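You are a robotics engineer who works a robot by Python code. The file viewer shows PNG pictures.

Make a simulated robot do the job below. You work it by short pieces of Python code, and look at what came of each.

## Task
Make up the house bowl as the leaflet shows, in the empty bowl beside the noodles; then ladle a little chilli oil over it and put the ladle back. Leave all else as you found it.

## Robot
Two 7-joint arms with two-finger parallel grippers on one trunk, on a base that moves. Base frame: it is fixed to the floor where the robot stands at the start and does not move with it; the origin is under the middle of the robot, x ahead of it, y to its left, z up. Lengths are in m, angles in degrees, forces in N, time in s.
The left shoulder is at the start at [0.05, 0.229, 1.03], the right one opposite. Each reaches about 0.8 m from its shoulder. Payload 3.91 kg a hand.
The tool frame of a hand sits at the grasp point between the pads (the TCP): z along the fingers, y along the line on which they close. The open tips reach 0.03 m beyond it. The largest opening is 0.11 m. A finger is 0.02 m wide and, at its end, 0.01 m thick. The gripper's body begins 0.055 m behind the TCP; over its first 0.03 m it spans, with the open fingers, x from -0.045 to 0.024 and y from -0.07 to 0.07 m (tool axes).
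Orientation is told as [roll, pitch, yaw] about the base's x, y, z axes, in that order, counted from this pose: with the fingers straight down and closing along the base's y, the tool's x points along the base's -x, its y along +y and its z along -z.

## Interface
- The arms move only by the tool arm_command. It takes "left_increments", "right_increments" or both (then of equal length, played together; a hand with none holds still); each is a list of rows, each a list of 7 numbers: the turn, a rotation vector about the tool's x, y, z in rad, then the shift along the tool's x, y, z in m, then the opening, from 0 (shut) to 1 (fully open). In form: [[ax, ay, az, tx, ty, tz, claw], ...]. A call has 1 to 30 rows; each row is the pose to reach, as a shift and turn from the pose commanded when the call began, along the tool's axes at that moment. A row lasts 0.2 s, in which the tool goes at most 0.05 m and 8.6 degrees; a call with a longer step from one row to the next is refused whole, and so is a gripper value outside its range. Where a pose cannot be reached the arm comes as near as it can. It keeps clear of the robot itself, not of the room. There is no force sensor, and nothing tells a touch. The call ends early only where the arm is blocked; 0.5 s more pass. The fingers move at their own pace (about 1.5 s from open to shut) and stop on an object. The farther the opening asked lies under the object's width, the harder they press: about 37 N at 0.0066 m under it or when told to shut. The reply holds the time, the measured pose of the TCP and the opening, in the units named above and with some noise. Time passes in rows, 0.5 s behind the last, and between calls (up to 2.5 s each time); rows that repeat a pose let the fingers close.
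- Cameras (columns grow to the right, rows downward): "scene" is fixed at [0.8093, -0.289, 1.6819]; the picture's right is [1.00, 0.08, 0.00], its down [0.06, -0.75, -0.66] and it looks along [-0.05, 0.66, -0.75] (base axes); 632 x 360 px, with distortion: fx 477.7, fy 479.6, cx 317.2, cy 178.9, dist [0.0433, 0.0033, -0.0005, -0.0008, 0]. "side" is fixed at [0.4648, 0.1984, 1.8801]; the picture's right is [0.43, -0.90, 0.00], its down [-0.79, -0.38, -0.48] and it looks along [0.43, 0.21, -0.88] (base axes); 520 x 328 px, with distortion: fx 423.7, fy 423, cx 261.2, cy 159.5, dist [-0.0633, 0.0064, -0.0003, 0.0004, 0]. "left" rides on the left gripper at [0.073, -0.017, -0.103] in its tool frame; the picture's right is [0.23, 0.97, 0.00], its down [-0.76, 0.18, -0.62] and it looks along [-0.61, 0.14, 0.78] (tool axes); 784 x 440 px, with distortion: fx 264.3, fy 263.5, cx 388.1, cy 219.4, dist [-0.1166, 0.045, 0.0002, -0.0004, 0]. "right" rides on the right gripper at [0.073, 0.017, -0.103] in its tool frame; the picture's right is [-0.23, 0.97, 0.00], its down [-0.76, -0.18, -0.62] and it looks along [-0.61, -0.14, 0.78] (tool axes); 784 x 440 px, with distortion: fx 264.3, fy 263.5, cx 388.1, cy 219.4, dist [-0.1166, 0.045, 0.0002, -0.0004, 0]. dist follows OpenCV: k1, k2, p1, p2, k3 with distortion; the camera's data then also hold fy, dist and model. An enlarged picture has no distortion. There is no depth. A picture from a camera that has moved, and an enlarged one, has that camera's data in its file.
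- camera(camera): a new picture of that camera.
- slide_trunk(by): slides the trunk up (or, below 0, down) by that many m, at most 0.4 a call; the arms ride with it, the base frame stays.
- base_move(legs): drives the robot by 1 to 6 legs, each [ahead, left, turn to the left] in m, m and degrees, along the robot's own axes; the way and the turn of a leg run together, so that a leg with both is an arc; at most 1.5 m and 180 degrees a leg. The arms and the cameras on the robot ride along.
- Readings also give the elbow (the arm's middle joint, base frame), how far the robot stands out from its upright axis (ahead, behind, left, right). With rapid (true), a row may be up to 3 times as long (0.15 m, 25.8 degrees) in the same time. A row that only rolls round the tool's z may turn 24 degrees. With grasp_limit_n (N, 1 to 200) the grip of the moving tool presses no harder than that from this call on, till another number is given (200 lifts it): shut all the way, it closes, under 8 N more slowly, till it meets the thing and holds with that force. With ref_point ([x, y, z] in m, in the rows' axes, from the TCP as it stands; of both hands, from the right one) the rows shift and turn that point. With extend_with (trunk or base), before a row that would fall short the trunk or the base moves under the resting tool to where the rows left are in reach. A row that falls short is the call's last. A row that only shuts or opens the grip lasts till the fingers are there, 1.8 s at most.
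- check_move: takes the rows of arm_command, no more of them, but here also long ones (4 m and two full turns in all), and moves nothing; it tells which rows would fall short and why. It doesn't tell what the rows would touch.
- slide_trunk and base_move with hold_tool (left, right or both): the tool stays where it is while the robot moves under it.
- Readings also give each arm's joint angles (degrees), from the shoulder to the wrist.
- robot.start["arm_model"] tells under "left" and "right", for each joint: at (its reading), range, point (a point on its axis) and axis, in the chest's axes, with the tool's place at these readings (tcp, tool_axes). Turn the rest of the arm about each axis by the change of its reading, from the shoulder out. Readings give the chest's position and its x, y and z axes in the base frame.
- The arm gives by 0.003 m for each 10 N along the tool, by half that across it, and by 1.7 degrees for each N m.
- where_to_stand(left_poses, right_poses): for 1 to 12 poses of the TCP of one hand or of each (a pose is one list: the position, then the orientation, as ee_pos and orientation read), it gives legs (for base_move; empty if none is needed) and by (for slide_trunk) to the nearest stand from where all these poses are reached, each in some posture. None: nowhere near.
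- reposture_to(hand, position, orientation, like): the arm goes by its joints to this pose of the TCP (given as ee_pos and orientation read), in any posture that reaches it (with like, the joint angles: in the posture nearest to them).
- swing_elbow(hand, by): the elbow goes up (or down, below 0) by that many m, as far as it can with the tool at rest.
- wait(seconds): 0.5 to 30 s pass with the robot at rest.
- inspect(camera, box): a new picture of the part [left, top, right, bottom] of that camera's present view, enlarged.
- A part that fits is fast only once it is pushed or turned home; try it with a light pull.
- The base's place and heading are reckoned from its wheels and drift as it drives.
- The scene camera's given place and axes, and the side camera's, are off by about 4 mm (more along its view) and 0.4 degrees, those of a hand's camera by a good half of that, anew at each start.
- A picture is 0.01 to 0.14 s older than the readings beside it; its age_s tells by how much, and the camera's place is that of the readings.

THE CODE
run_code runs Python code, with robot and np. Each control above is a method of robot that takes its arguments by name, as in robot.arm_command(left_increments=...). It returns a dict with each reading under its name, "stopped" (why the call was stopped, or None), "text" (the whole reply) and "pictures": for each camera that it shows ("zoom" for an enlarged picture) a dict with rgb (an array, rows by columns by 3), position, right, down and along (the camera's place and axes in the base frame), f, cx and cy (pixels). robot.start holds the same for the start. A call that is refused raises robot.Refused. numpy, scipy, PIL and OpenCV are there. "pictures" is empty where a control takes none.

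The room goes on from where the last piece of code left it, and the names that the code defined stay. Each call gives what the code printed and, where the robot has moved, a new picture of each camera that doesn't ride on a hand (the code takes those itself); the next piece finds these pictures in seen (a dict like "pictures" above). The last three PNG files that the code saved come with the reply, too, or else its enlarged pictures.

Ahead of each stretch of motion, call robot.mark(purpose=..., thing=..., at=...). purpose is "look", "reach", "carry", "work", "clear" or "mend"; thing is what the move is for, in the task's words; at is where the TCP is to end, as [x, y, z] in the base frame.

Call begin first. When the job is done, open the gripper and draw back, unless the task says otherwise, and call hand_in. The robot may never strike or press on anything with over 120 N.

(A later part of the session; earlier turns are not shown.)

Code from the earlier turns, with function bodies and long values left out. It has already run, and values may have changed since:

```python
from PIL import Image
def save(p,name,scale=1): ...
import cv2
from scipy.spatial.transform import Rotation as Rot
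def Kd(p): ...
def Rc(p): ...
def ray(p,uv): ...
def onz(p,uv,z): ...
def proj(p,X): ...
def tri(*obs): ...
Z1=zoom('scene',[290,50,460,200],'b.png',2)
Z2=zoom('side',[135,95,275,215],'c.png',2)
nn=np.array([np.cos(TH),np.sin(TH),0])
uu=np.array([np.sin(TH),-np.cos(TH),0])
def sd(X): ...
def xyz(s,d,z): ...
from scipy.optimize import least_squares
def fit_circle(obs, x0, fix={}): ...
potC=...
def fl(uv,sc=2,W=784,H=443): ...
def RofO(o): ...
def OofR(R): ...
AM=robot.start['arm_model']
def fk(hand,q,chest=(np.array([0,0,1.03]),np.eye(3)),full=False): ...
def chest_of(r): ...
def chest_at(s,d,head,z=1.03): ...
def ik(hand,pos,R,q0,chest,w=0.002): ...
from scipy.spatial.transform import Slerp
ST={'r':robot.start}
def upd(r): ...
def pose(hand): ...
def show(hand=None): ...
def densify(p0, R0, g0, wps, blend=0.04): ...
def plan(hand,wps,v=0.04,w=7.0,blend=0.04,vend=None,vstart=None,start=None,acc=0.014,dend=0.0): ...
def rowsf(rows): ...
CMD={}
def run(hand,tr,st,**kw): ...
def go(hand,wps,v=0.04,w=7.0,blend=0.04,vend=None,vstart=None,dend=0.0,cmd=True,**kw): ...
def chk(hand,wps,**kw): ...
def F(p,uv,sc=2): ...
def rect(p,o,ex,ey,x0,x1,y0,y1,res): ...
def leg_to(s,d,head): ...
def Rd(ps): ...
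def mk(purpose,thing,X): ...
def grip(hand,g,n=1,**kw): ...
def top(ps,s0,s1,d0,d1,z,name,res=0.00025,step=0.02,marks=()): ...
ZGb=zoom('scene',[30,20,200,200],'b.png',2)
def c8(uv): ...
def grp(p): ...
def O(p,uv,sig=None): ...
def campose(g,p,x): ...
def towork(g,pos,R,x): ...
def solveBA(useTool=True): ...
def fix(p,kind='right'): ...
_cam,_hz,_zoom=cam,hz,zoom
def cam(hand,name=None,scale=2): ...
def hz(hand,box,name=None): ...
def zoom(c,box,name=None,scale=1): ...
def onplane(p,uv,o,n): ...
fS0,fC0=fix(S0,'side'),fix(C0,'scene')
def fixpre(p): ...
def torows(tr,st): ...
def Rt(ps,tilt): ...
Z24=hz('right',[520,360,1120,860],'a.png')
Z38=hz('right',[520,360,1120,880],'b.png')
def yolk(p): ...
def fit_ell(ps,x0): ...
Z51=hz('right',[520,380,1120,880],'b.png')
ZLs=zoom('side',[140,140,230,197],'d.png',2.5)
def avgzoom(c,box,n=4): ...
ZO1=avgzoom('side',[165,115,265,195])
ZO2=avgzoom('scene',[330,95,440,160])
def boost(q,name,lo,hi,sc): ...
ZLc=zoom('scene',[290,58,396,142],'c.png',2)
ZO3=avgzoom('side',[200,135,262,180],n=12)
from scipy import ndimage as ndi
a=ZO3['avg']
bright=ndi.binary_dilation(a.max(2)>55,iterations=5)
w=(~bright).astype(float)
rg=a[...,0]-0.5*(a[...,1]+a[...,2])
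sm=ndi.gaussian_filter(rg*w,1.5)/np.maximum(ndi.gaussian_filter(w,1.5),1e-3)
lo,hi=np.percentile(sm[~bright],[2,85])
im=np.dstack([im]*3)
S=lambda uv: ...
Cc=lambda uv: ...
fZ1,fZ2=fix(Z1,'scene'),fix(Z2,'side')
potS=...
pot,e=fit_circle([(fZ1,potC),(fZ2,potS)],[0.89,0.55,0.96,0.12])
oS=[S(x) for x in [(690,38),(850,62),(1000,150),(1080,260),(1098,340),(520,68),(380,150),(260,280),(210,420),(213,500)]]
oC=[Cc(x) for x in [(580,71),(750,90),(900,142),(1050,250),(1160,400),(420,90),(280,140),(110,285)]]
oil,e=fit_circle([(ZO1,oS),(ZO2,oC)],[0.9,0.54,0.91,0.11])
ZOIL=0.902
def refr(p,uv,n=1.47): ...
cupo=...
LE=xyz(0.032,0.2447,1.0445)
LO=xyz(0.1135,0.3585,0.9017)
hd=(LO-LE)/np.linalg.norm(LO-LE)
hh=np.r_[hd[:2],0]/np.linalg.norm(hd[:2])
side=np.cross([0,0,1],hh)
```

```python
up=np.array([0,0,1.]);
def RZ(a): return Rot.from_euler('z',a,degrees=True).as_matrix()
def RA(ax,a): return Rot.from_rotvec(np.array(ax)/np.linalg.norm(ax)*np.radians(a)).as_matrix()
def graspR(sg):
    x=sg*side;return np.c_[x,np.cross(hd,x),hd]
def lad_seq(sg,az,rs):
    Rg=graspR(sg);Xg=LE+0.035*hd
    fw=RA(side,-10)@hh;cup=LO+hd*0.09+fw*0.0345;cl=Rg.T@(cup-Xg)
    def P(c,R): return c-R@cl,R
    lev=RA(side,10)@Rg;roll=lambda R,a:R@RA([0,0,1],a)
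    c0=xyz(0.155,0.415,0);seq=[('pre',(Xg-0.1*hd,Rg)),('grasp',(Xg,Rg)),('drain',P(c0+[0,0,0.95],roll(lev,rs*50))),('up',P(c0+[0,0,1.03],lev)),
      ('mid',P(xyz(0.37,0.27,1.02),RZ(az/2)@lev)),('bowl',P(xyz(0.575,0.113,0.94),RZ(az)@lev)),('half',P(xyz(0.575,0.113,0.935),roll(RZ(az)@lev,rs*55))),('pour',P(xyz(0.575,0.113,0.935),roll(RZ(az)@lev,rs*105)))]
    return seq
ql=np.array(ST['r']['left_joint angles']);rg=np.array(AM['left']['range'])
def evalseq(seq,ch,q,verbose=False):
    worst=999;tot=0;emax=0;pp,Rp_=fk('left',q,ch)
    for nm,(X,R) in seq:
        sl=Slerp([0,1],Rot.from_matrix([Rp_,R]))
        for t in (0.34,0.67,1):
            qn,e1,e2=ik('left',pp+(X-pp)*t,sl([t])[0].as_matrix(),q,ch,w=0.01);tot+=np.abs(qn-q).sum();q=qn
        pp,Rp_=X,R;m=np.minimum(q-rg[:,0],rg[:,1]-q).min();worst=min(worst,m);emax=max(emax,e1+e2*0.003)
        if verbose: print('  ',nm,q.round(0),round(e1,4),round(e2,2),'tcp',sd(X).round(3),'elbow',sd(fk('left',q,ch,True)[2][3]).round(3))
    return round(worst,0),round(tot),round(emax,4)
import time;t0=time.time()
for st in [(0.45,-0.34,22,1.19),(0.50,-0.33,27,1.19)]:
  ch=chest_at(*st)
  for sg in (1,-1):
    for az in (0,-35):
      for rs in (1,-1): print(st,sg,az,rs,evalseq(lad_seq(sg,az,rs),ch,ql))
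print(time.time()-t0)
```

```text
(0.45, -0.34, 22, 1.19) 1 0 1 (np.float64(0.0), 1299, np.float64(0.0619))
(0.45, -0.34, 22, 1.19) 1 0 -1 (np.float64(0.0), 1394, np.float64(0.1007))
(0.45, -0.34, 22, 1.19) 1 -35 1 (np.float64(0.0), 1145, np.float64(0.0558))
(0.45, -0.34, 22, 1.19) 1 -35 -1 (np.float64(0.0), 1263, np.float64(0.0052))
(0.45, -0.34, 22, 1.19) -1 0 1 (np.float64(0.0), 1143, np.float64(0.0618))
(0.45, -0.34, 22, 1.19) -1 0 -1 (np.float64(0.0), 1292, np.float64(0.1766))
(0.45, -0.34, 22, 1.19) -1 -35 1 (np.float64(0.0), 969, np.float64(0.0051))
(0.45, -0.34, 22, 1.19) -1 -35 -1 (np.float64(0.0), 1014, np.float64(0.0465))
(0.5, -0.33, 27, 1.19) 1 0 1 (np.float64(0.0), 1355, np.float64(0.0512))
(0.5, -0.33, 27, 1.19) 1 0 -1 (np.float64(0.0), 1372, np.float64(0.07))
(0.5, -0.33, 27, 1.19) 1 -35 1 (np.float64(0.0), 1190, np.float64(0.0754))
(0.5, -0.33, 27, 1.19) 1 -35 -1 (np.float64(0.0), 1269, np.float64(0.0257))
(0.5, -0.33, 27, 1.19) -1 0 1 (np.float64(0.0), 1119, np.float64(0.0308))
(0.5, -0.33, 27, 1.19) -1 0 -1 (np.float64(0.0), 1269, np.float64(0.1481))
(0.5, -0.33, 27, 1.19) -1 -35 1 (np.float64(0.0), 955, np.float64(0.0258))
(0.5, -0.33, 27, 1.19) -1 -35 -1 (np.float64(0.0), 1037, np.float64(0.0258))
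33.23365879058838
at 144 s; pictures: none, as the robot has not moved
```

```python
for st,sg,az,rs in [((0.45,-0.34,22,1.19),-1,-35,1),((0.45,-0.36,17.5,1.27),-1,-35,1),((0.45,-0.36,17.5,1.27),1,-35,-1)]:
    print(st,sg,az,rs);print(evalseq(lad_seq(sg,az,rs),chest_at(*st),ql,True))
```

```text
(0.45, -0.34, 22, 1.19) -1 -35 1
   pre [-53. 117.  42.  77. 142. -46.  40.] 0.0 0.0 tcp [0.006 0.208 1.091] elbow [-0.061 -0.198  1.271]
   grasp [-66. 131.  38.  68. 161. -36.  28.] 0.0 0.0 tcp [0.046 0.265 1.02 ] elbow [-0.022 -0.124  1.263]
   drain [-59. 144.  43.  44. 151. -66.  -8.] 0.0 0.0 tcp [0.038 0.289 1.166] elbow [ 0.027 -0.094  1.31 ]
   up [-49. 147.  35.  44. 158. -71.  44.] 0.0 0.0 tcp [0.051 0.27  1.24 ] elbow [ 0.042 -0.11   1.353]
   mid [-30. 144.  36.  90. 154. -55.  54.] 0.0 0.0 tcp [0.227 0.163 1.23 ] elbow [ 0.032 -0.181  1.405]
   bowl [-45. 147.  61. 116. 129. -41.  81.] 0.0 0.0 tcp [0.406 0.054 1.15 ] elbow [ 0.049 -0.124  1.374]
   half [-55. 146.  72. 110. 121. -49.  28.] 0.0 0.0 tcp [0.408 0.079 1.152] elbow [ 0.043 -0.098  1.337]
   pour [-66. 147.  86. 107. 113. -58. -17.] 0.003 0.71 tcp [0.425 0.089 1.166] elbow [ 0.047 -0.073  1.299]
(np.float64(0.0), 969, np.float64(0.0051))
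(0.45, -0.36, 17.5, 1.27) -1 -35 1
   pre [-62. 113.  41.  76. 146. -39.  32.] 0.0 0.0 tcp [0.006 0.208 1.091] elbow [-0.06  -0.186  1.319]
   grasp [-66. 129.  28.  74. 164. -23.  26.] 0.0228 5.82 tcp [0.046 0.265 1.02 ] elbow [-0.012 -0.116  1.337]
   drain [-62. 138.  35.  50. 156. -55. -13.] 0.0 0.0 tcp [0.038 0.289 1.166] elbow [ 0.023 -0.092  1.368]
   up [-48. 142.  22.  55. 164. -58.  39.] 0.0 0.0 tcp [0.051 0.27  1.24 ] elbow [ 0.035 -0.114  1.422]
   mid [-30. 143.  22.  98. 160. -41.  45.] 0.0 0.0 tcp [0.227 0.163 1.23 ] elbow [ 0.041 -0.169  1.481]
   bowl [-48. 147.  48. 120. 120. -28.  83.] 0.0 0.0 tcp [0.406 0.054 1.15 ] elbow [ 0.065 -0.103  1.441]
   half [-58. 144.  59. 114. 113. -37.  30.] 0.0 0.0 tcp [0.408 0.079 1.152] elbow [ 0.051 -0.085  1.4  ]
   pour [-63. 145.  68. 110. 110. -43. -18.] 0.0 0.0 tcp [0.425 0.089 1.166] elbow [ 0.057 -0.071  1.382]
(np.float64(0.0), 1020, np.float64(0.0403))
(0.45, -0.36, 17.5, 1.27) 1 -35 -1
   pre [ -66.  111.   48.   76.  140.  -40. -145.] 0.0 0.01 tcp [0.006 0.208 1.091] elbow [-0.063 -0.19   1.309]
   grasp [ -66.  129.   28.   74.  164.  -23. -154.] 0.0228 5.81 tcp [0.046 0.265 1.02 ] elbow [-0.013 -0.116  1.337]
   drain [-51. 140.  21.  66. 164. -45. -92.] 0.0 0.0 tcp [0.074 0.264 1.166] elbow [ 0.027 -0.111  1.409]
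   up [ -50.  138.   31.   55.  155.  -60. -137.] 0.0 0.0 tcp [0.051 0.27  1.24 ] elbow [ 0.023 -0.116  1.41 ]
   mid [ -33.  138.   29.   98.  149.  -44. -127.] 0.0 0.0 tcp [0.227 0.163 1.23 ] elbow [ 0.02  -0.167  1.46 ]
   bowl [-48. 147.  48. 120. 120. -28. -97.] 0.0 0.0 tcp [0.406 0.054 1.15 ] elbow [ 0.065 -0.103  1.441]
   half [-50. 147.  54. 123. 110. -30. -30.] 0.0 0.0 tcp [0.424 0.035 1.152] elbow [ 0.066 -0.096  1.433]
   pour [-56. 147.  64. 120. 106. -37.  25.] 0.0 0.0 tcp [0.443 0.038 1.166] elbow [ 0.067 -0.08   1.412]
(np.float64(0.0), 1241, np.float64(0.0402))
at 144 s; pictures: none, as the robot has not moved
```

```python
def rod(a,t):
    K=np.array([[0,-a[2],a[1]],[a[2],0,-a[0]],[-a[1],a[0],0]]);return np.eye(3)+np.sin(t)*K+(1-np.cos(t))*K@K
MM={h:(np.array(AM[h]['axis'])/np.linalg.norm(AM[h]['axis'],axis=1)[:,None],np.array(AM[h]['point']),np.array(AM[h]['at']),np.array(AM[h]['tcp']),np.array(AM[h]['tool_axes']).T) for h in AM}
def fkj(h,q,ch):
    ax,pt,at,tcp,ta=MM[h];R=ch[1].copy();t=ch[0].copy();A=[];Pp=[]
    for i in range(7):
        A.append(R@ax[i]);Pp.append(R@pt[i]+t);Ri=rod(ax[i],np.radians(q[i]-at[i]));t=t+R@(pt[i]-Ri@pt[i]);R=R@Ri
    p=R@tcp+t;A=np.array(A);Pp=np.array(Pp)
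    return p,R@ta,np.r_[np.cross(A,p-Pp).T,0.3*A.T],Pp
def ik2(h,X,R,q,ch,it=25,qref=None,k=0.0):
    q=np.array(q,float)
    for _ in range(it):
        p,Rq,J,Pp=fkj(h,q,ch);e=np.r_[X-p,0.3*Rot.from_matrix(R@Rq.T).as_rotvec()]
        Ji=J.T@np.linalg.inv(J@J.T+1e-5*np.eye(6));dq=np.degrees(Ji@e)
        if qref is not None: dq+=(np.eye(7)-Ji@J)@(k*(qref-q)*np.array([1,.3,1,0,.5,.3,0]))
        q=np.clip(q+dq*min(1,15/max(np.abs(dq).max(),1e-9)),rg[:,0],rg[:,1])
        if np.abs(dq).max()<0.05: break
    p,Rq,J,Pp=fkj(h,q,ch);return q,np.linalg.norm(X-p)+0.3*Rot.from_matrix(R@Rq.T).magnitude(),Pp
qref=np.array([70,50,70,90,90,-50,0.])
def evalseq(seq,ch,q,verbose=False):
    worst=999;tot=0;emax=0;q,e,Pp=ik2('left',*seq[0][1],q,ch,80,qref,0.3);pp,Rp_=seq[0][1]
    for nm,(X,R) in seq:
        sl=Slerp([0,1],Rot.from_matrix([Rp_,R]))
        for t in (0.34,0.67,1):
            qn,e,Pp=ik2('left',pp+(X-pp)*t,sl([t])[0].as_matrix(),q,ch,8,qref,0.05);qn,e,Pp=ik2('left',pp+(X-pp)*t,sl([t])[0].as_matrix(),qn,ch,10);tot+=np.abs(qn-q).sum();q=qn
        pp,Rp_=X,R;m=np.minimum(q-rg[:,0],rg[:,1]-q).min();worst=min(worst,m);emax=max(emax,e)
        if verbose: print('  ',nm,q.round(0),round(e,4),'tcp',sd(X).round(3),'elbow',sd(Pp[3]).round(3))
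    return int(worst),int(tot),round(float(emax),4)
for st in [(0.45,-0.35,20,1.19),(0.50,-0.33,27,1.19)]:
  for sg in (1,-1):
    for az in (0,-20,-45):
      for rs in (1,-1): print(st,sg,az,rs,evalseq(lad_seq(sg,az,rs),chest_at(*st),np.array([70,50,70,90,90,-50,-sg*70.])))
evalseq(lad_seq(-1,-20,1),chest_at(0.45,-0.35,20,1.19),np.array([70,50,70,90,90,-50,70.]),True)
evalseq(lad_seq(1,-20,-1),chest_at(0.45,-0.35,20,1.19),np.array([70,50,70,90,90,-50,-70.]),True)
```

```text
(0.45, -0.35, 20, 1.19) 1 0 1 (0, 841, 0.0489)
(0.45, -0.35, 20, 1.19) 1 0 -1 (0, 789, 0.0027)
(0.45, -0.35, 20, 1.19) 1 -20 1 (0, 782, 0.0489)
(0.45, -0.35, 20, 1.19) 1 -20 -1 (0, 733, 0.0027)
(0.45, -0.35, 20, 1.19) 1 -45 1 (0, 736, 0.1884)
(0.45, -0.35, 20, 1.19) 1 -45 -1 (0, 658, 0.0047)
(0.45, -0.35, 20, 1.19) -1 0 1 (0, 809, 0.0019)
(0.45, -0.35, 20, 1.19) -1 0 -1 (0, 865, 0.3508)
(0.45, -0.35, 20, 1.19) -1 -20 1 (0, 748, 0.0023)
(0.45, -0.35, 20, 1.19) -1 -20 -1 (0, 781, 0.2939)
(0.45, -0.35, 20, 1.19) -1 -45 1 (0, 677, 0.0049)
(0.45, -0.35, 20, 1.19) -1 -45 -1 (0, 659, 0.1093)
(0.5, -0.33, 27, 1.19) 1 0 1 (0, 871, 0.1315)
(0.5, -0.33, 27, 1.19) 1 0 -1 (0, 881, 0.002)
(0.5, -0.33, 27, 1.19) 1 -20 1 (0, 826, 0.1315)
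(0.5, -0.33, 27, 1.19) 1 -20 -1 (0, 825, 0.003)
(0.5, -0.33, 27, 1.19) 1 -45 1 (0, 749, 0.2143)
(0.5, -0.33, 27, 1.19) 1 -45 -1 (0, 751, 0.0084)
(0.5, -0.33, 27, 1.19) -1 0 1 (0, 908, 0.0023)
(0.5, -0.33, 27, 1.19) -1 0 -1 (0, 952, 0.3642)
(0.5, -0.33, 27, 1.19) -1 -20 1 (0, 844, 0.0034)
(0.5, -0.33, 27, 1.19) -1 -20 -1 (0, 865, 0.3391)
(0.5, -0.33, 27, 1.19) -1 -45 1 (0, 772, 0.0098)
(0.5, -0.33, 27, 1.19) -1 -45 -1 (0, 746, 0.0826)
   pre [  53.   24.   23.   77.   39. -111.   40.] 0.0 tcp [0.006 0.208 1.091] elbow [ 0.076 -0.081  1.037]
   grasp [ 52.  17.  22.  67.  33. -98.  36.] 0.0 tcp [0.046 0.265 1.02 ] elbow [ 0.113 -0.071  1.022]
   drain [  82.   21.    7.   43.   27. -105.   -9.] 0.0 tcp [0.038 0.289 1.166] elbow [ 0.092 -0.027  1.167]
   up [  91.   16.   16.   43.   13. -113.   40.] 0.0 tcp [0.051 0.27  1.24 ] elbow [ 0.114 -0.019  1.212]
   mid [  74.   29.  -22.   98.   73. -115.   91.] 0.0023 tcp [0.242 0.145 1.23 ] elbow [ 0.062 -0.048  1.131]
   bowl [  63.   11.  -37.  126.   67. -115.  119.] 0.0003 tcp [0.428 0.012 1.15 ] elbow [ 0.159 -0.031  1.067]
   half [  63.   11.  -34.  122.   65. -115.   58.] 0.0003 tcp [0.423 0.037 1.152] elbow [ 0.161 -0.033  1.063]
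   pour [  65.    8.  -35.  117.   64. -115.    6.] 0.0005 tcp [0.436 0.051 1.166] elbow [ 0.177 -0.024  1.075]
   pre [  53.   24.   23.   77.   39. -111. -139.] 0.0 tcp [0.006 0.208 1.091] elbow [ 0.076 -0.081  1.037]
   grasp [  52.   17.   22.   67.   33.  -98. -144.] 0.0 tcp [0.046 0.265 1.02 ] elbow [ 0.113 -0.072  1.022]
   drain [  75.   13.   18.   61.   16. -115.  -88.] 0.0027 tcp [0.074 0.264 1.166] elbow [ 0.133 -0.018  1.128]
   up [  90.   19.    9.   43.   22. -113. -137.] 0.0 tcp [0.051 0.27  1.24 ] elbow [ 0.102 -0.023  1.209]
   mid [  74.   29.  -22.   98.   74. -115.  -89.] 0.0023 tcp [0.242 0.145 1.23 ] elbow [ 0.062 -0.049  1.131]
   bowl [  63.   11.  -37.  126.   67. -115.  -61.] 0.0003 tcp [0.428 0.012 1.15 ] elbow [ 0.159 -0.031  1.067]
   half [  65.    8.  -40.  127.   66. -115.   -2.] 0.0004 tcp [ 0.449 -0.001  1.152] elbow [ 0.176 -0.025  1.074]
   pour [  68.    5.  -41.  122.   65. -115.   48.] 0.0005 tcp [0.467 0.006 1.166] elbow [ 0.195 -0.018  1.088]
at 144 s; pictures: none, as the robot has not moved
```

```python
def swivel(X,R,ch,q0):
    q,e,Pp=ik2('left',X,R,q0,ch,60);out=[]
    for sgn in (1,-1):
        qq=q.copy();prev=None
        for i in range(16):
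            p,Rq,J,Pp=fkj('left',qq,ch);n=np.linalg.svd(J)[2][-1]
            n=n*(np.sign(n@prev) if prev is not None else sgn*np.sign(n[0]));prev=n
            qq,e,Pp=ik2('left',X,R,qq+n*9,ch,6)
            if e>0.002: break
            out.append((np.minimum(qq-rg[:,0],rg[:,1]-qq).min(),qq.copy(),Pp[3]))
    return out
def best(seq,ch,sg,verbose=False):
    w=[];q=np.array([70,50,70,90,90,-60,-sg*90.])
    for nm,(X,R) in seq:
        o=swivel(X,R,ch,q)
        if not o: w.append(-1);continue
        m,q,el=max(o,key=lambda a:min(a[0],30)-0.01*np.abs(a[1]-q).sum());w.append(int(m))
        if verbose: print('  ',nm,q.round(0),'tcp',sd(X).round(3),'elbow',sd(el).round(3))
    return w
for st in [(0.42,-0.36,17.5,1.19),(0.48,-0.34,27,1.19),(0.42,-0.38,17.5,1.27)]:
  for sg,rs in ((1,-1),(-1,1)):
    for az in (-15,-45): print(st,sg,az,rs,best(lad_seq(sg,az,rs),chest_at(*st),sg))
best(lad_seq(-1,-45,1),chest_at(0.42,-0.36,17.5,1.19),-1,True)
```

```text
(0.42, -0.36, 17.5, 1.19) 1 -15 -1 [38, 42, 31, 31, 36, 18, 19, 24]
(0.42, -0.36, 17.5, 1.19) 1 -45 -1 [38, 42, 31, 31, 32, 39, 36, 38]
(0.42, -0.36, 17.5, 1.19) -1 -15 1 [38, 42, 31, 30, 34, 18, 21, 27]
(0.42, -0.36, 17.5, 1.19) -1 -45 1 [38, 42, 31, 30, 30, 39, 46, 46]
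(0.48, -0.34, 27, 1.19) 1 -15 -1 [35, 37, 30, 16, 34, 16, 16, 20]
(0.48, -0.34, 27, 1.19) 1 -45 -1 [35, 37, 30, 16, 31, 41, 37, 39]
(0.48, -0.34, 27, 1.19) -1 -15 1 [35, 46, 13, 16, 30, 16, 20, 25]
(0.48, -0.34, 27, 1.19) -1 -45 1 [35, 46, 13, 16, 31, 41, 46, 45]
(0.42, -0.38, 17.5, 1.27) 1 -15 -1 [46, 40, 32, 30, 36, 17, 18, 22]
(0.42, -0.38, 17.5, 1.27) 1 -45 -1 [46, 40, 32, 30, 33, 38, 36, 37]
(0.42, -0.38, 17.5, 1.27) -1 -15 1 [48, 51, 33, 31, 38, 17, 21, 26]
(0.42, -0.38, 17.5, 1.27) -1 -45 1 [48, 51, 33, 31, 35, 40, 44, 46]
   pre [ 51.  60. -24.  82.  87. -77.  61.] tcp [0.006 0.208 1.091] elbow [-0.075 -0.174  1.103]
   grasp [ 50.  46. -23.  72.  75. -73.  57.] tcp [0.046 0.265 1.02 ] elbow [-0.026 -0.129  1.062]
   drain [ 93.  44. -63.  49.  90. -84.   9.] tcp [0.038 0.289 1.166] elbow [-0.013 -0.077  1.211]
   up [110.  45. -83.  49. 104. -85.  62.] tcp [0.051 0.27  1.24 ] elbow [-0.013 -0.09   1.271]
   mid [103.  48. -73.  85. 108. -85.  74.] tcp [0.218 0.176 1.23 ] elbow [-0.028 -0.097  1.246]
   bowl [101.  36. -82. 104. 109. -68.  79.] tcp [0.399 0.084 1.15 ] elbow [ 0.025 -0.053  1.241]
   half [101.  33. -83.  98. 110. -69.  20.] tcp [0.405 0.108 1.152] elbow [ 0.039 -0.045  1.243]
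   pour [103.  29. -83.  93. 111. -69. -30.] tcp [0.423 0.116 1.166] elbow [ 0.058 -0.037  1.255]
at 144 s; pictures: none, as the robot has not moved
```

```python
X=xyz(0.983,0.036,1.14);mk('clear','house bowl',X)
wp=[(xyz(0.68,0.105,1.07),Rd(-75),0.5),(X,Rd(22),1.0)]
chk('right',wp)
go('right',wp,v=0.04,w=8,blend=0.08,vstart=0.015);show('right')
lg=leg_to(0.42,-0.36,17.5);print(lg)
mk('reach','ladle',xyz(0.045,-0.075,1.165))
r=upd(robot.base_move(legs=[lg]));CMD.clear();show()
L2=cam('left','a.png');R52=cam('right','b.png')
```

```text
19 every row is in reach
right sd [0.981  0.0358 1.1396] xyz [0.8165, -0.3668, 1.1396] o [0.0, -0.2, 39.5] open 0.1098 q [96.6, 72.8, -64.6, 129.8, -67.0, 112.3, -131.1] elbow [ 1.2356 -0.0722  1.2081]
t 147.4 base [ 0.7441 -0.3056] 26.5 chest z 1.1868
[-0.02881768597275115, 0.3277465527504131, -9.0]
left sd [ 0.0359 -0.0791  1.157 ] xyz [0.4227, 0.5, 1.157] o [-0.1, -0.1, 17.6] open 0.11 q [2.0, 94.2, 30.5, 124.4, 113.4, -113.6, 40.4] elbow [-0.125  -0.299   1.2213]
right sd [ 0.6977 -0.0599  1.1388] xyz [0.6401, -0.1254, 1.1388] o [0.0, -0.2, 30.5] open 0.1098 q [96.6, 72.8, -64.6, 129.8, -67.0, 112.4, -130.9] elbow [ 0.9305 -0.2021  1.2057]
t 151.0 base [ 0.4153 -0.3622] 17.7 chest z 1.1851
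at 151 s; pictures: scene, side, a.png, b.png
```

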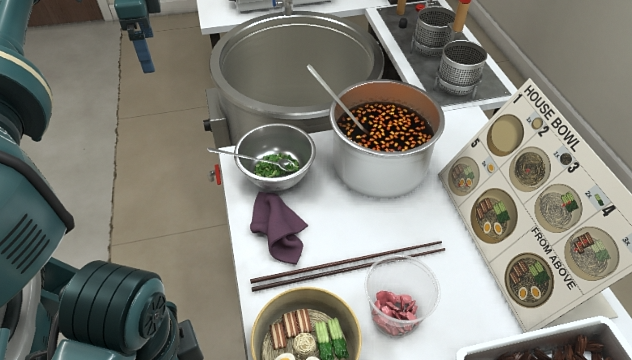

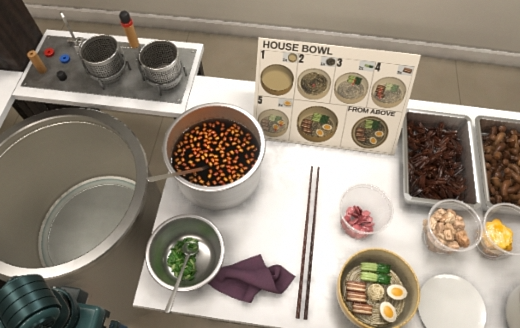

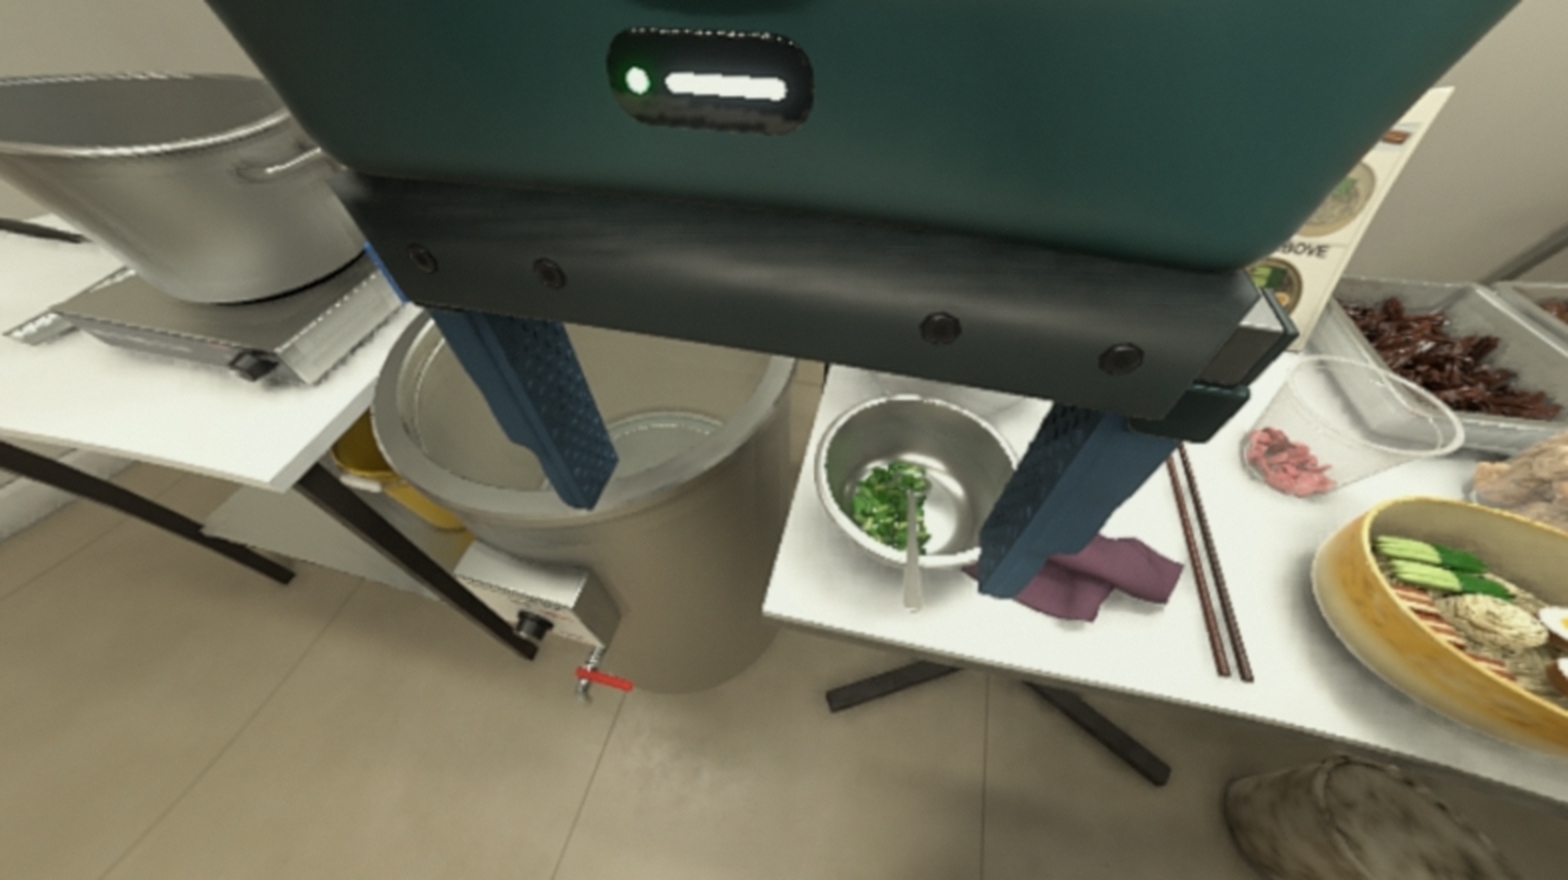

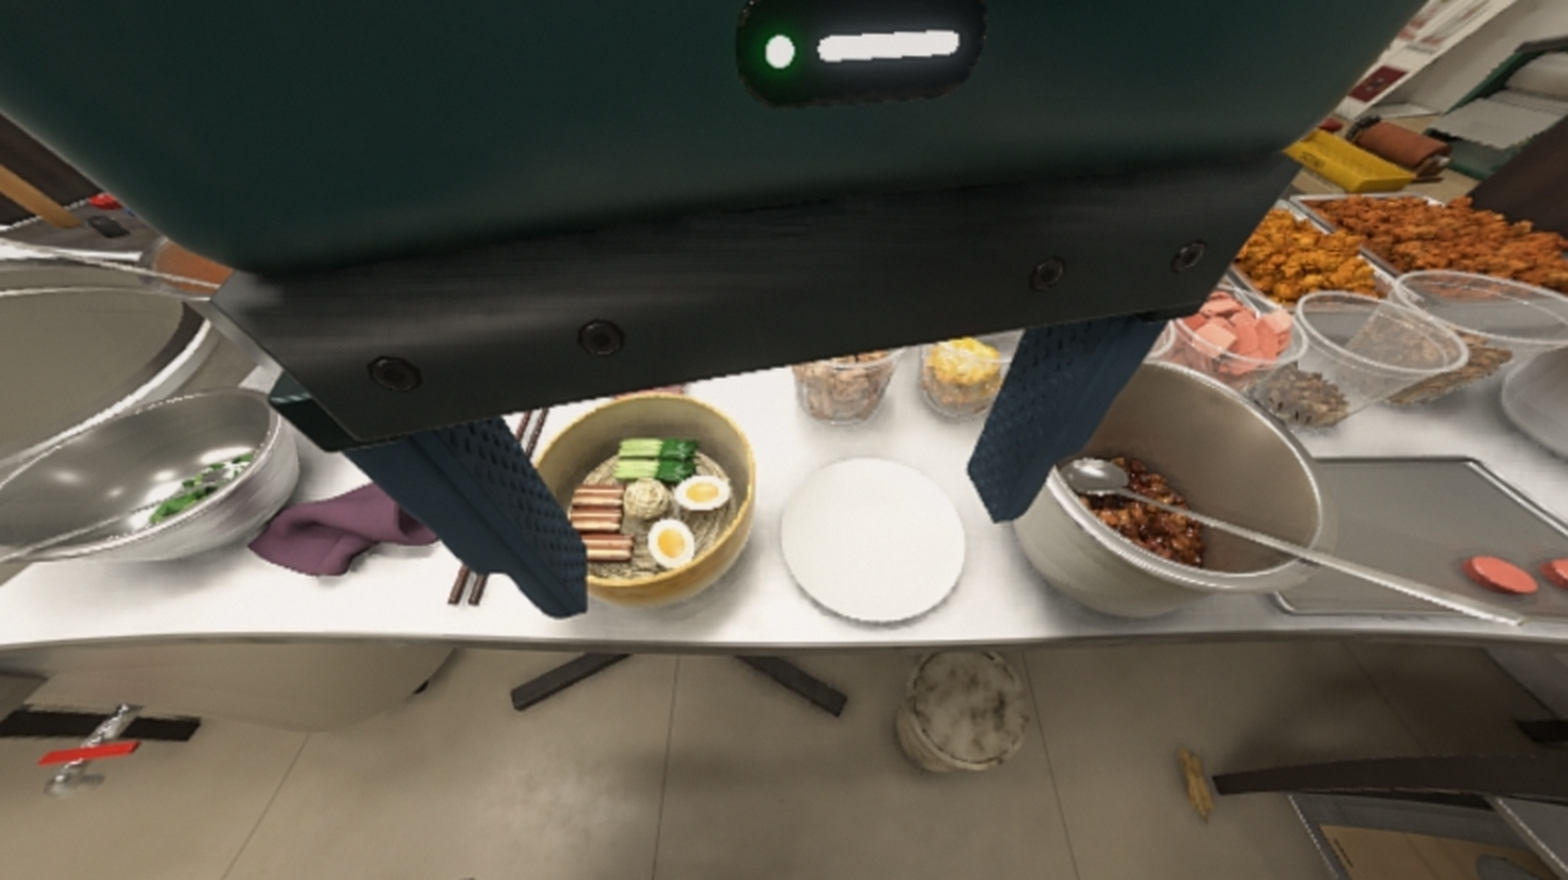

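```python
Z53=hz('right',[420,380,800,620],'a.png')
ZLf=_hz('left',[400,200,1200,660],'b.png')
ZL2=_hz('left',[720,520,1320,740],'c.png')
```

```text
at 151 s; pictures: a.png, b.png, c.png
```

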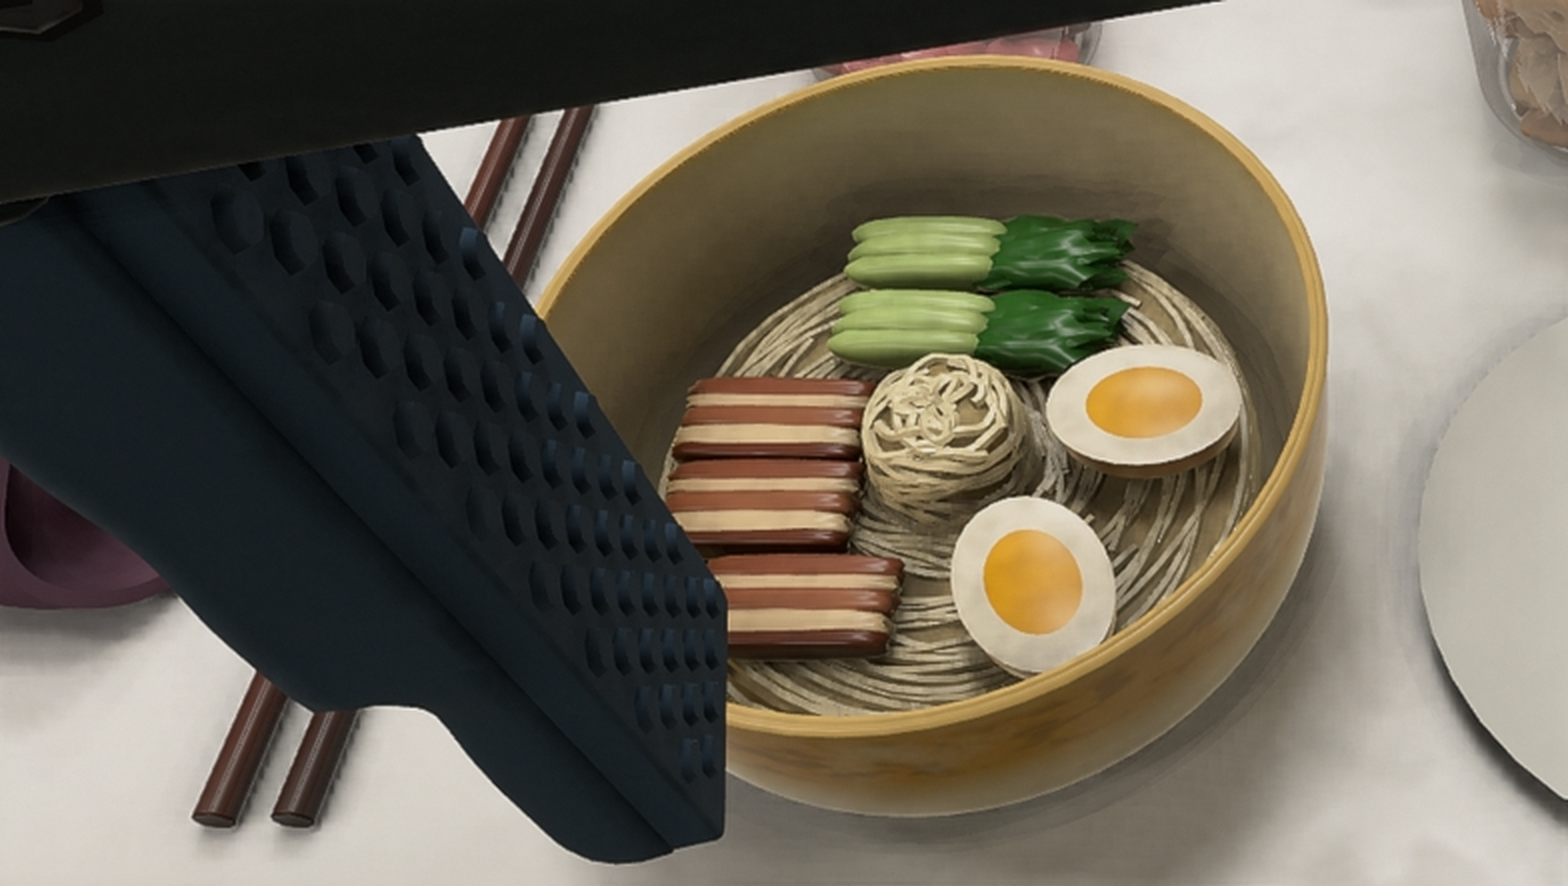

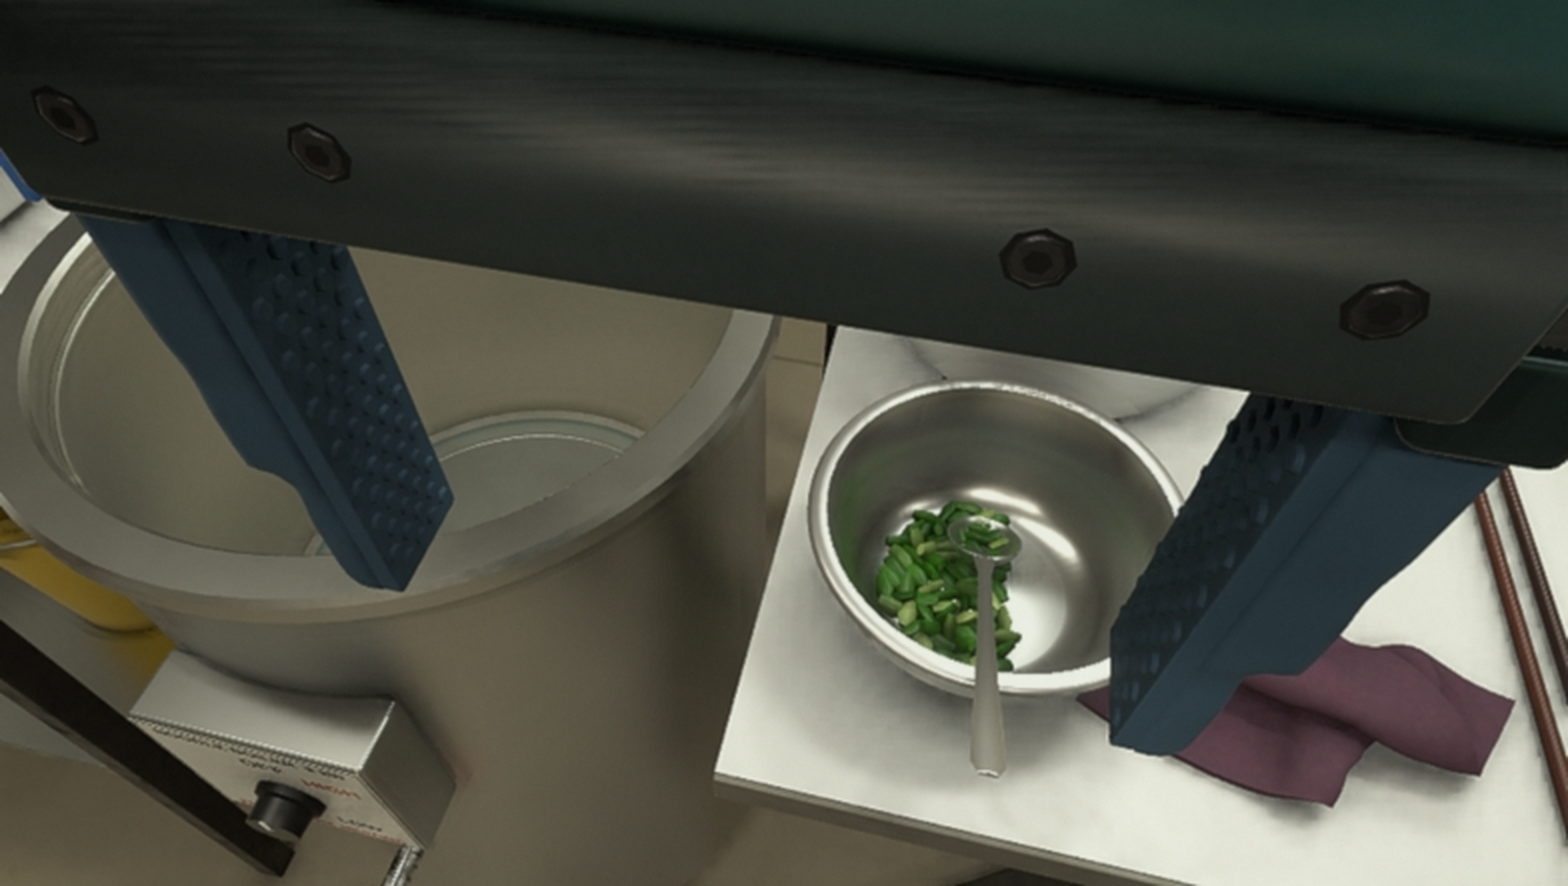

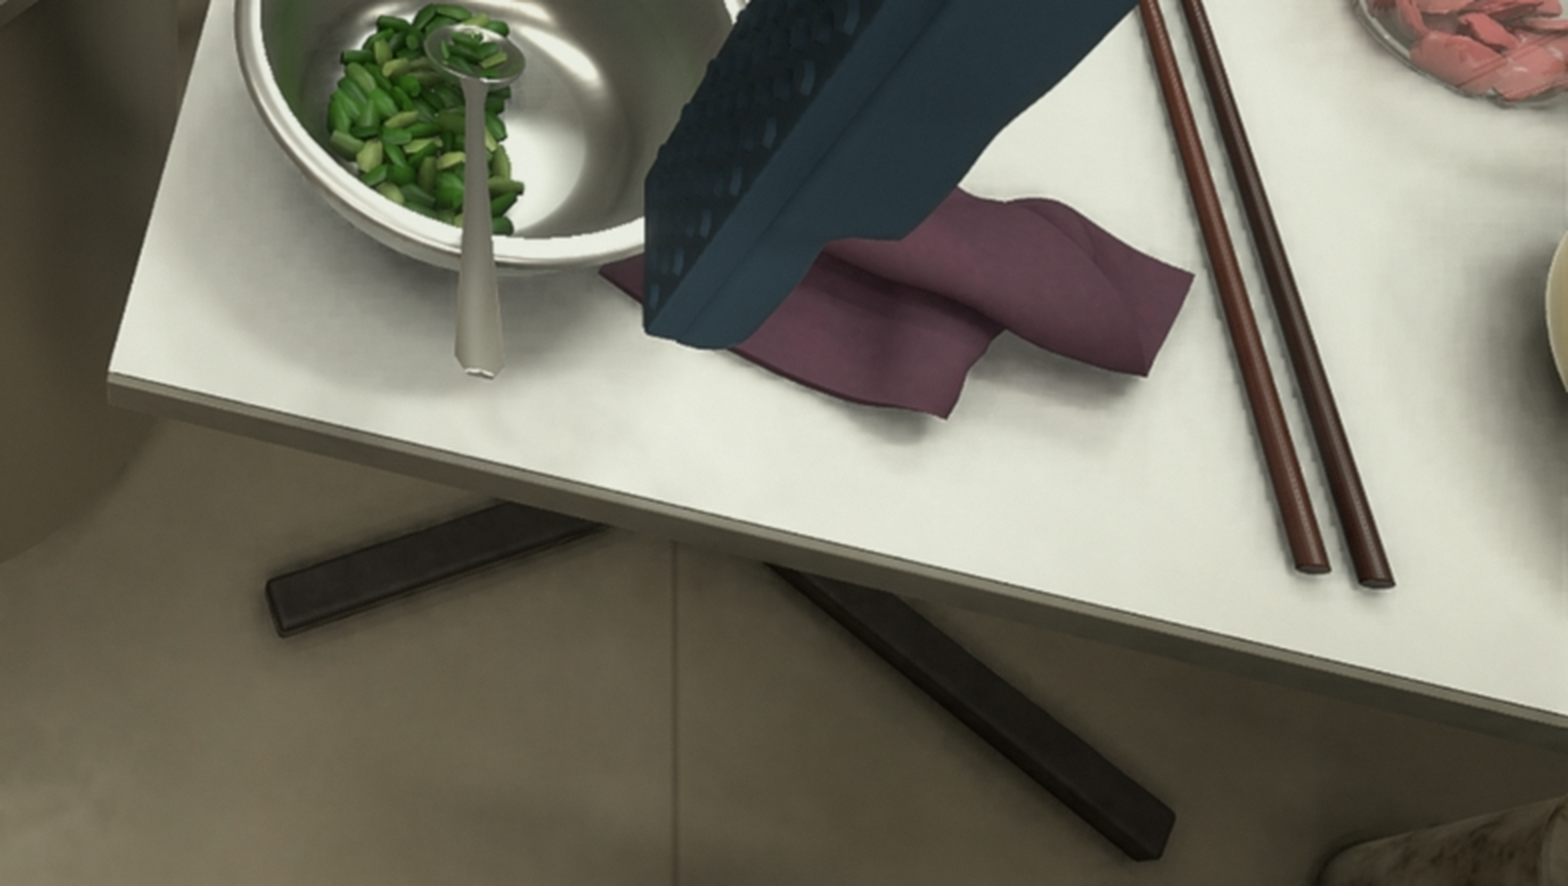

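```python
pl,Rl=pose('left');CAML_R=Rc(L2)@Rl;CAML_p=Rl.T@(np.array(L2['position'])-pl);print(CAML_R,CAML_p)
def nrm_(p,uv):
    K,d=Kd(p);return cv2.undistortPointsIter(np.array(F(p,uv),float).reshape(1,1,2),K,d,None,None,(3,100,1e-9)).ravel()
h=0.055+0.0032
TL_=[((0.0237,0.0462,-0.0655),(63,116)),((0.0237,0.0254,-0.0655),(319,153)),((0.0237,-0.0254,-0.0655),(1038,259)),((0.0237,-0.0462,-0.0655),(1385,310)),((0.0098,h,0.0295),(404,591)),((-0.0098,h,0.0295),(455,498)),((0.0098,-h,0.0295),(1111,743)),((-0.0098,-h,0.0295),(1112,630))]
def res(x):
    R=Rot.from_rotvec(x[3:6]).as_matrix()@CAML_R;out=[]
    for X,uv in TL_:
        c=R@(np.array(X)-CAML_p-x[:3]);out+=list((c[:2]/c[2]-nrm_(ZLf,uv))/0.003)
    return np.r_[out,x[:3]/0.002,x[3:]/np.radians(0.25)]
s=least_squares(res,np.zeros(6),x_scale=0.002);XL=s.x;print('left mount',XL[:3],np.degrees(XL[3:]),s.fun.round(1))
_fix=fix
ODO=np.zeros(3)
def move2(X): return RZ(np.degrees(ODO[2]))@(np.array(X,float)-xyz(0.42,0,0))+xyz(0.42,0,0)+np.r_[ODO[:2],0]
def fix(p,kind='right'):
    if kind=='left':
        q=dict(p);R=Rc(p);q['position']=np.array(p['position'])+R.T@CAML_R@XL[:3];q['right'],q['down'],q['along']=Rot.from_rotvec(XL[3:]).as_matrix()@R;return q
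    q=_fix(p,kind)
    if kind in('side','scene'):
        q['position']=move2(q['position']);q['right'],q['down'],q['along']=Rc(q)@RZ(np.degrees(ODO[2])).T
    return q
fZL2=fix(ZL2,'left')
ch3=tri((Z38,F(Z38,(438,200))),(Z24,F(Z24,(1165,282))),(fS0,S((744,796))),(fC0,Cc((502,562))));ch4=tri((Z38,F(Z38,(438,243))),(Z24,F(Z24,(1108,295))),(fS0,S((764,798))),(fC0,Cc((504,578))))
corner=tri((fS0,S((334,765))),(_fix(ZGb,'scene'),Cc((886,508))));spn=tri((fS0,S((417,779))),(_fix(ZGb,'scene'),Cc((846,512))))
y1=onz(Z51,F(Z51,(737,432)),0.862);y2=onz(Z51,F(Z51,(957,469)),0.862)
print([(sd(a),e) for a,e in (ch3,ch4,corner,spn)],sd(y1),sd(y2))
OB=[(ch3[0],Z53,(214,820)),(ch4[0],Z53,(294,820)),(y1,Z53,(1143,402)),(y2,Z53,(1032,582)),(ch3[0],fZL2,(1313,570)),(ch4[0],fZL2,(1377,583)),(corner[0],fZL2,(108,373)),(spn[0],fZL2,(480,375))]
def res(x):
    global ODO;ODO=x
    return np.concatenate([(onz(p,F(p,uv),X[2])-move2(X))[:2] for X,p,uv in OB])
s=least_squares(res,np.zeros(3),x_scale=0.005);ODO=s.x;print('odo',ODO[:2]@uu[:2],ODO[:2]@nn[:2],np.degrees(ODO[2]),s.fun.round(4))
LE2,LO2=move2(LE),move2(LO);hd=(LO2-LE2)/np.linalg.norm(LO2-LE2);hh=np.r_[hd[:2],0]/np.linalg.norm(hd[:2]);side=np.cross(up,hh)
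print(sd(LE2),sd(LO2))
Rg=graspR(-1);Xpre=LE2-0.085*hd
print(Xpre,OofR(Rg))
chk('left',[(Xpre-0.03*hd,Rg,0.3),(Xpre,Rg,0.3),(LE2+0.035*hd,Rg,0.3)])
ch=chest_of(ST['r']);print(ik2('left',Xpre,Rg,np.array([55,60,-28,82,87,-77,61.]),ch)[:2])
```

```text
[[ 0.2286  0.9735 -0.0027]
 [-0.7619  0.1773 -0.6229]
 [-0.6059  0.1444  0.7823]] [ 0.0743 -0.0166 -0.1021]
left mount [ 0.0002 -0.0026 -0.0028] [-0.0248  0.3204  0.1058] [-1.3 -0.2 -0.1 -0.3  0.3 -0.2  1.2 -0.1  3.6  1.1  3.3  1.2 -4.  -0.5
 -3.6  0.5  0.1 -1.3 -1.4 -0.1  1.3  0.4]
[(array([0.399 , 0.0359, 0.8025]), [0.0021, 0.0015, 0.0008, 0.002]), (array([0.4184, 0.0358, 0.8029]), [0.0022, 0.0017, 0.001, 0.0027]), (array([-0.0018,  0.0101,  0.8055]), [0.0002, 0.0002]), (array([ 0.1085, -0.0059,  0.9146]), [0.0015, 0.0015])] [0.6244 0.119  0.862 ] [0.6039 0.0702 0.862 ]
odo -0.003134621906317435 -0.0018396743029645906 0.1564755565231023 [ 0.0009  0.0024  0.0007  0.0021 -0.0025  0.001  -0.0023  0.001   0.0022
 -0.0031  0.0025 -0.0026 -0.0014  0.0013  0.0001 -0.0022]
[0.0282 0.2418 1.0445] [0.1094 0.3558 0.9017]
[0.6699 0.6222 1.1052] [-44.4274   0.      72.0474]
16 every row is in reach
(array([ 53.1869,  63.4272, -25.8882,  83.1834,  89.7667, -77.3594,
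        62.7989]), np.float64(2.8038910607059826e-09))
at 151 s; pictures: scene, side
```

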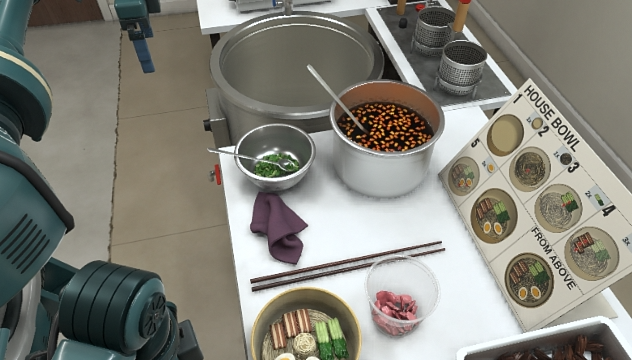

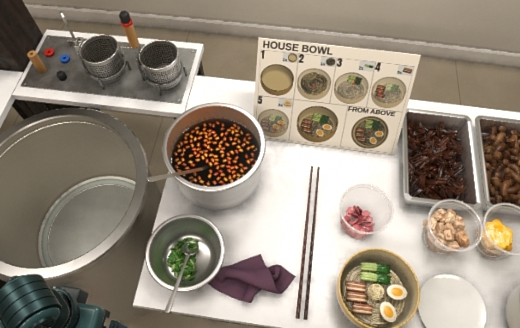

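```python
def res(x):
    R=Rot.from_rotvec(x[3:6]).as_matrix()@CAML_R;out=[]
    for X,uv in TL_:
        X=np.array(X)
        if X[2]>0: X[1]+=np.sign(X[1])*x[6]
        c=R@(X-CAML_p-x[:3]);out+=list((c[:2]/c[2]-nrm_(ZLf,uv))/0.003)
    return np.r_[out,x[:3]/0.002,x[3:6]/np.radians(0.25)]
s=least_squares(res,np.zeros(7),x_scale=0.002);XL=s.x[:6];print('left mount',XL[:3],np.degrees(XL[3:]),s.x[6],s.fun.round(1))
LE,LO=LE2,LO2
seq=lad_seq(-1,-45,1)
chk('left',[(X,R,0.3) for nm,(X,R) in seq],v=0.05,w=8.5)
```

```text
left mount [ 0.     -0.0028 -0.0025] [0.0679 0.2149 0.1183] -0.0018276865179044292 [-0.4 -0.   0.7 -0.1 -0.1  0.  -0.1  0.  -0.1 -0.2 -0.2  0.1 -0.2 -0.4
 -0.1  0.7  0.  -1.4 -1.3  0.3  0.9  0.5]
30 left hand would fall short: row 24, 25, 26, 27, 28, 29, 30 (row 24: joint 1, 2 at its end (1 is at the shoulder); short by 0.006 m and 8.0 degrees; another posture of the arm reaches the last pose; with extend_with the robot looks for a place from which the rows are in reach)
at 151 s; pictures: scene, side
```

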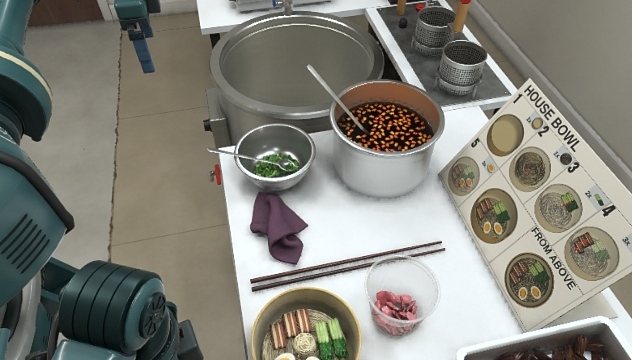

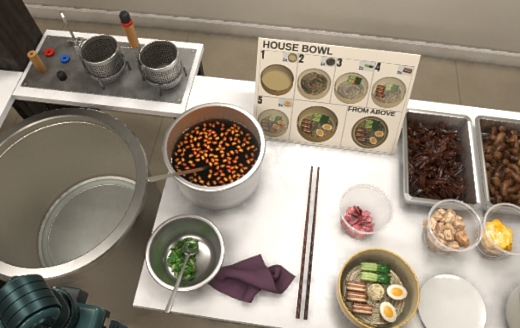

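```python
Xpre=LE-0.095*hd
q0=np.array(ST['r']['left_joint angles']);qT=ik2('left',Xpre,Rg,np.array([55,62,-28,82,87,-77,61.]),ch)[0];print(qT)
dmin=9
for t in np.linspace(0,1,9):
    p,R,J,Pp=fkj('left',q0+(qT-q0)*t,ch);tip=p+0.03*R[:,2];dmin=min(dmin,np.linalg.norm(tip-LE));print(round(t,2),sd(tip).round(3),sd(Pp[3]).round(3))
print(dmin)
if dmin>0.05:
    mk('reach','ladle',Xpre)
    r=upd(robot.reposture_to(hand='left',position=[float(x) for x in Xpre],orientation=[float(x) for x in OofR(Rg)],like=[float(x) for x in qT]));CMD.clear();show('left')
    L3=cam('left','a.png')
```

```text
[ 53.539   64.6763 -25.8065  83.6535  90.8897 -77.8912  62.8677]
0.0 [ 0.036 -0.079  1.126] [-0.125 -0.299  1.219]
0.12 [ 0.029 -0.048  1.123] [-0.127 -0.298  1.199]
0.25 [ 0.021 -0.015  1.12 ] [-0.127 -0.293  1.179]
0.38 [0.012 0.02  1.116] [-0.125 -0.284  1.161]
0.5 [0.005 0.055 1.11 ] [-0.122 -0.271  1.145]
0.62 [0.    0.092 1.104] [-0.117 -0.254  1.132]
0.75 [-0.002  0.129  1.099] [-0.111 -0.235  1.123]
0.88 [-0.002  0.167  1.094] [-0.103 -0.214  1.117]
1.0 [0.002 0.205 1.091] [-0.094 -0.191  1.116]
0.06500084269931414
left sd [-0.0123  0.1885  1.1126] xyz [0.6635, 0.6264, 1.1126] o [-44.5, 0.2, 72.2] open 0.11 q [53.5, 64.0, -24.9, 83.4, 90.1, -78.8, 63.1] elbow [-0.094  -0.1904  1.1136]
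t 153.3 base [ 0.4149 -0.3623] 17.7 chest z 1.1841
at 153 s; pictures: scene, side, a.png
```

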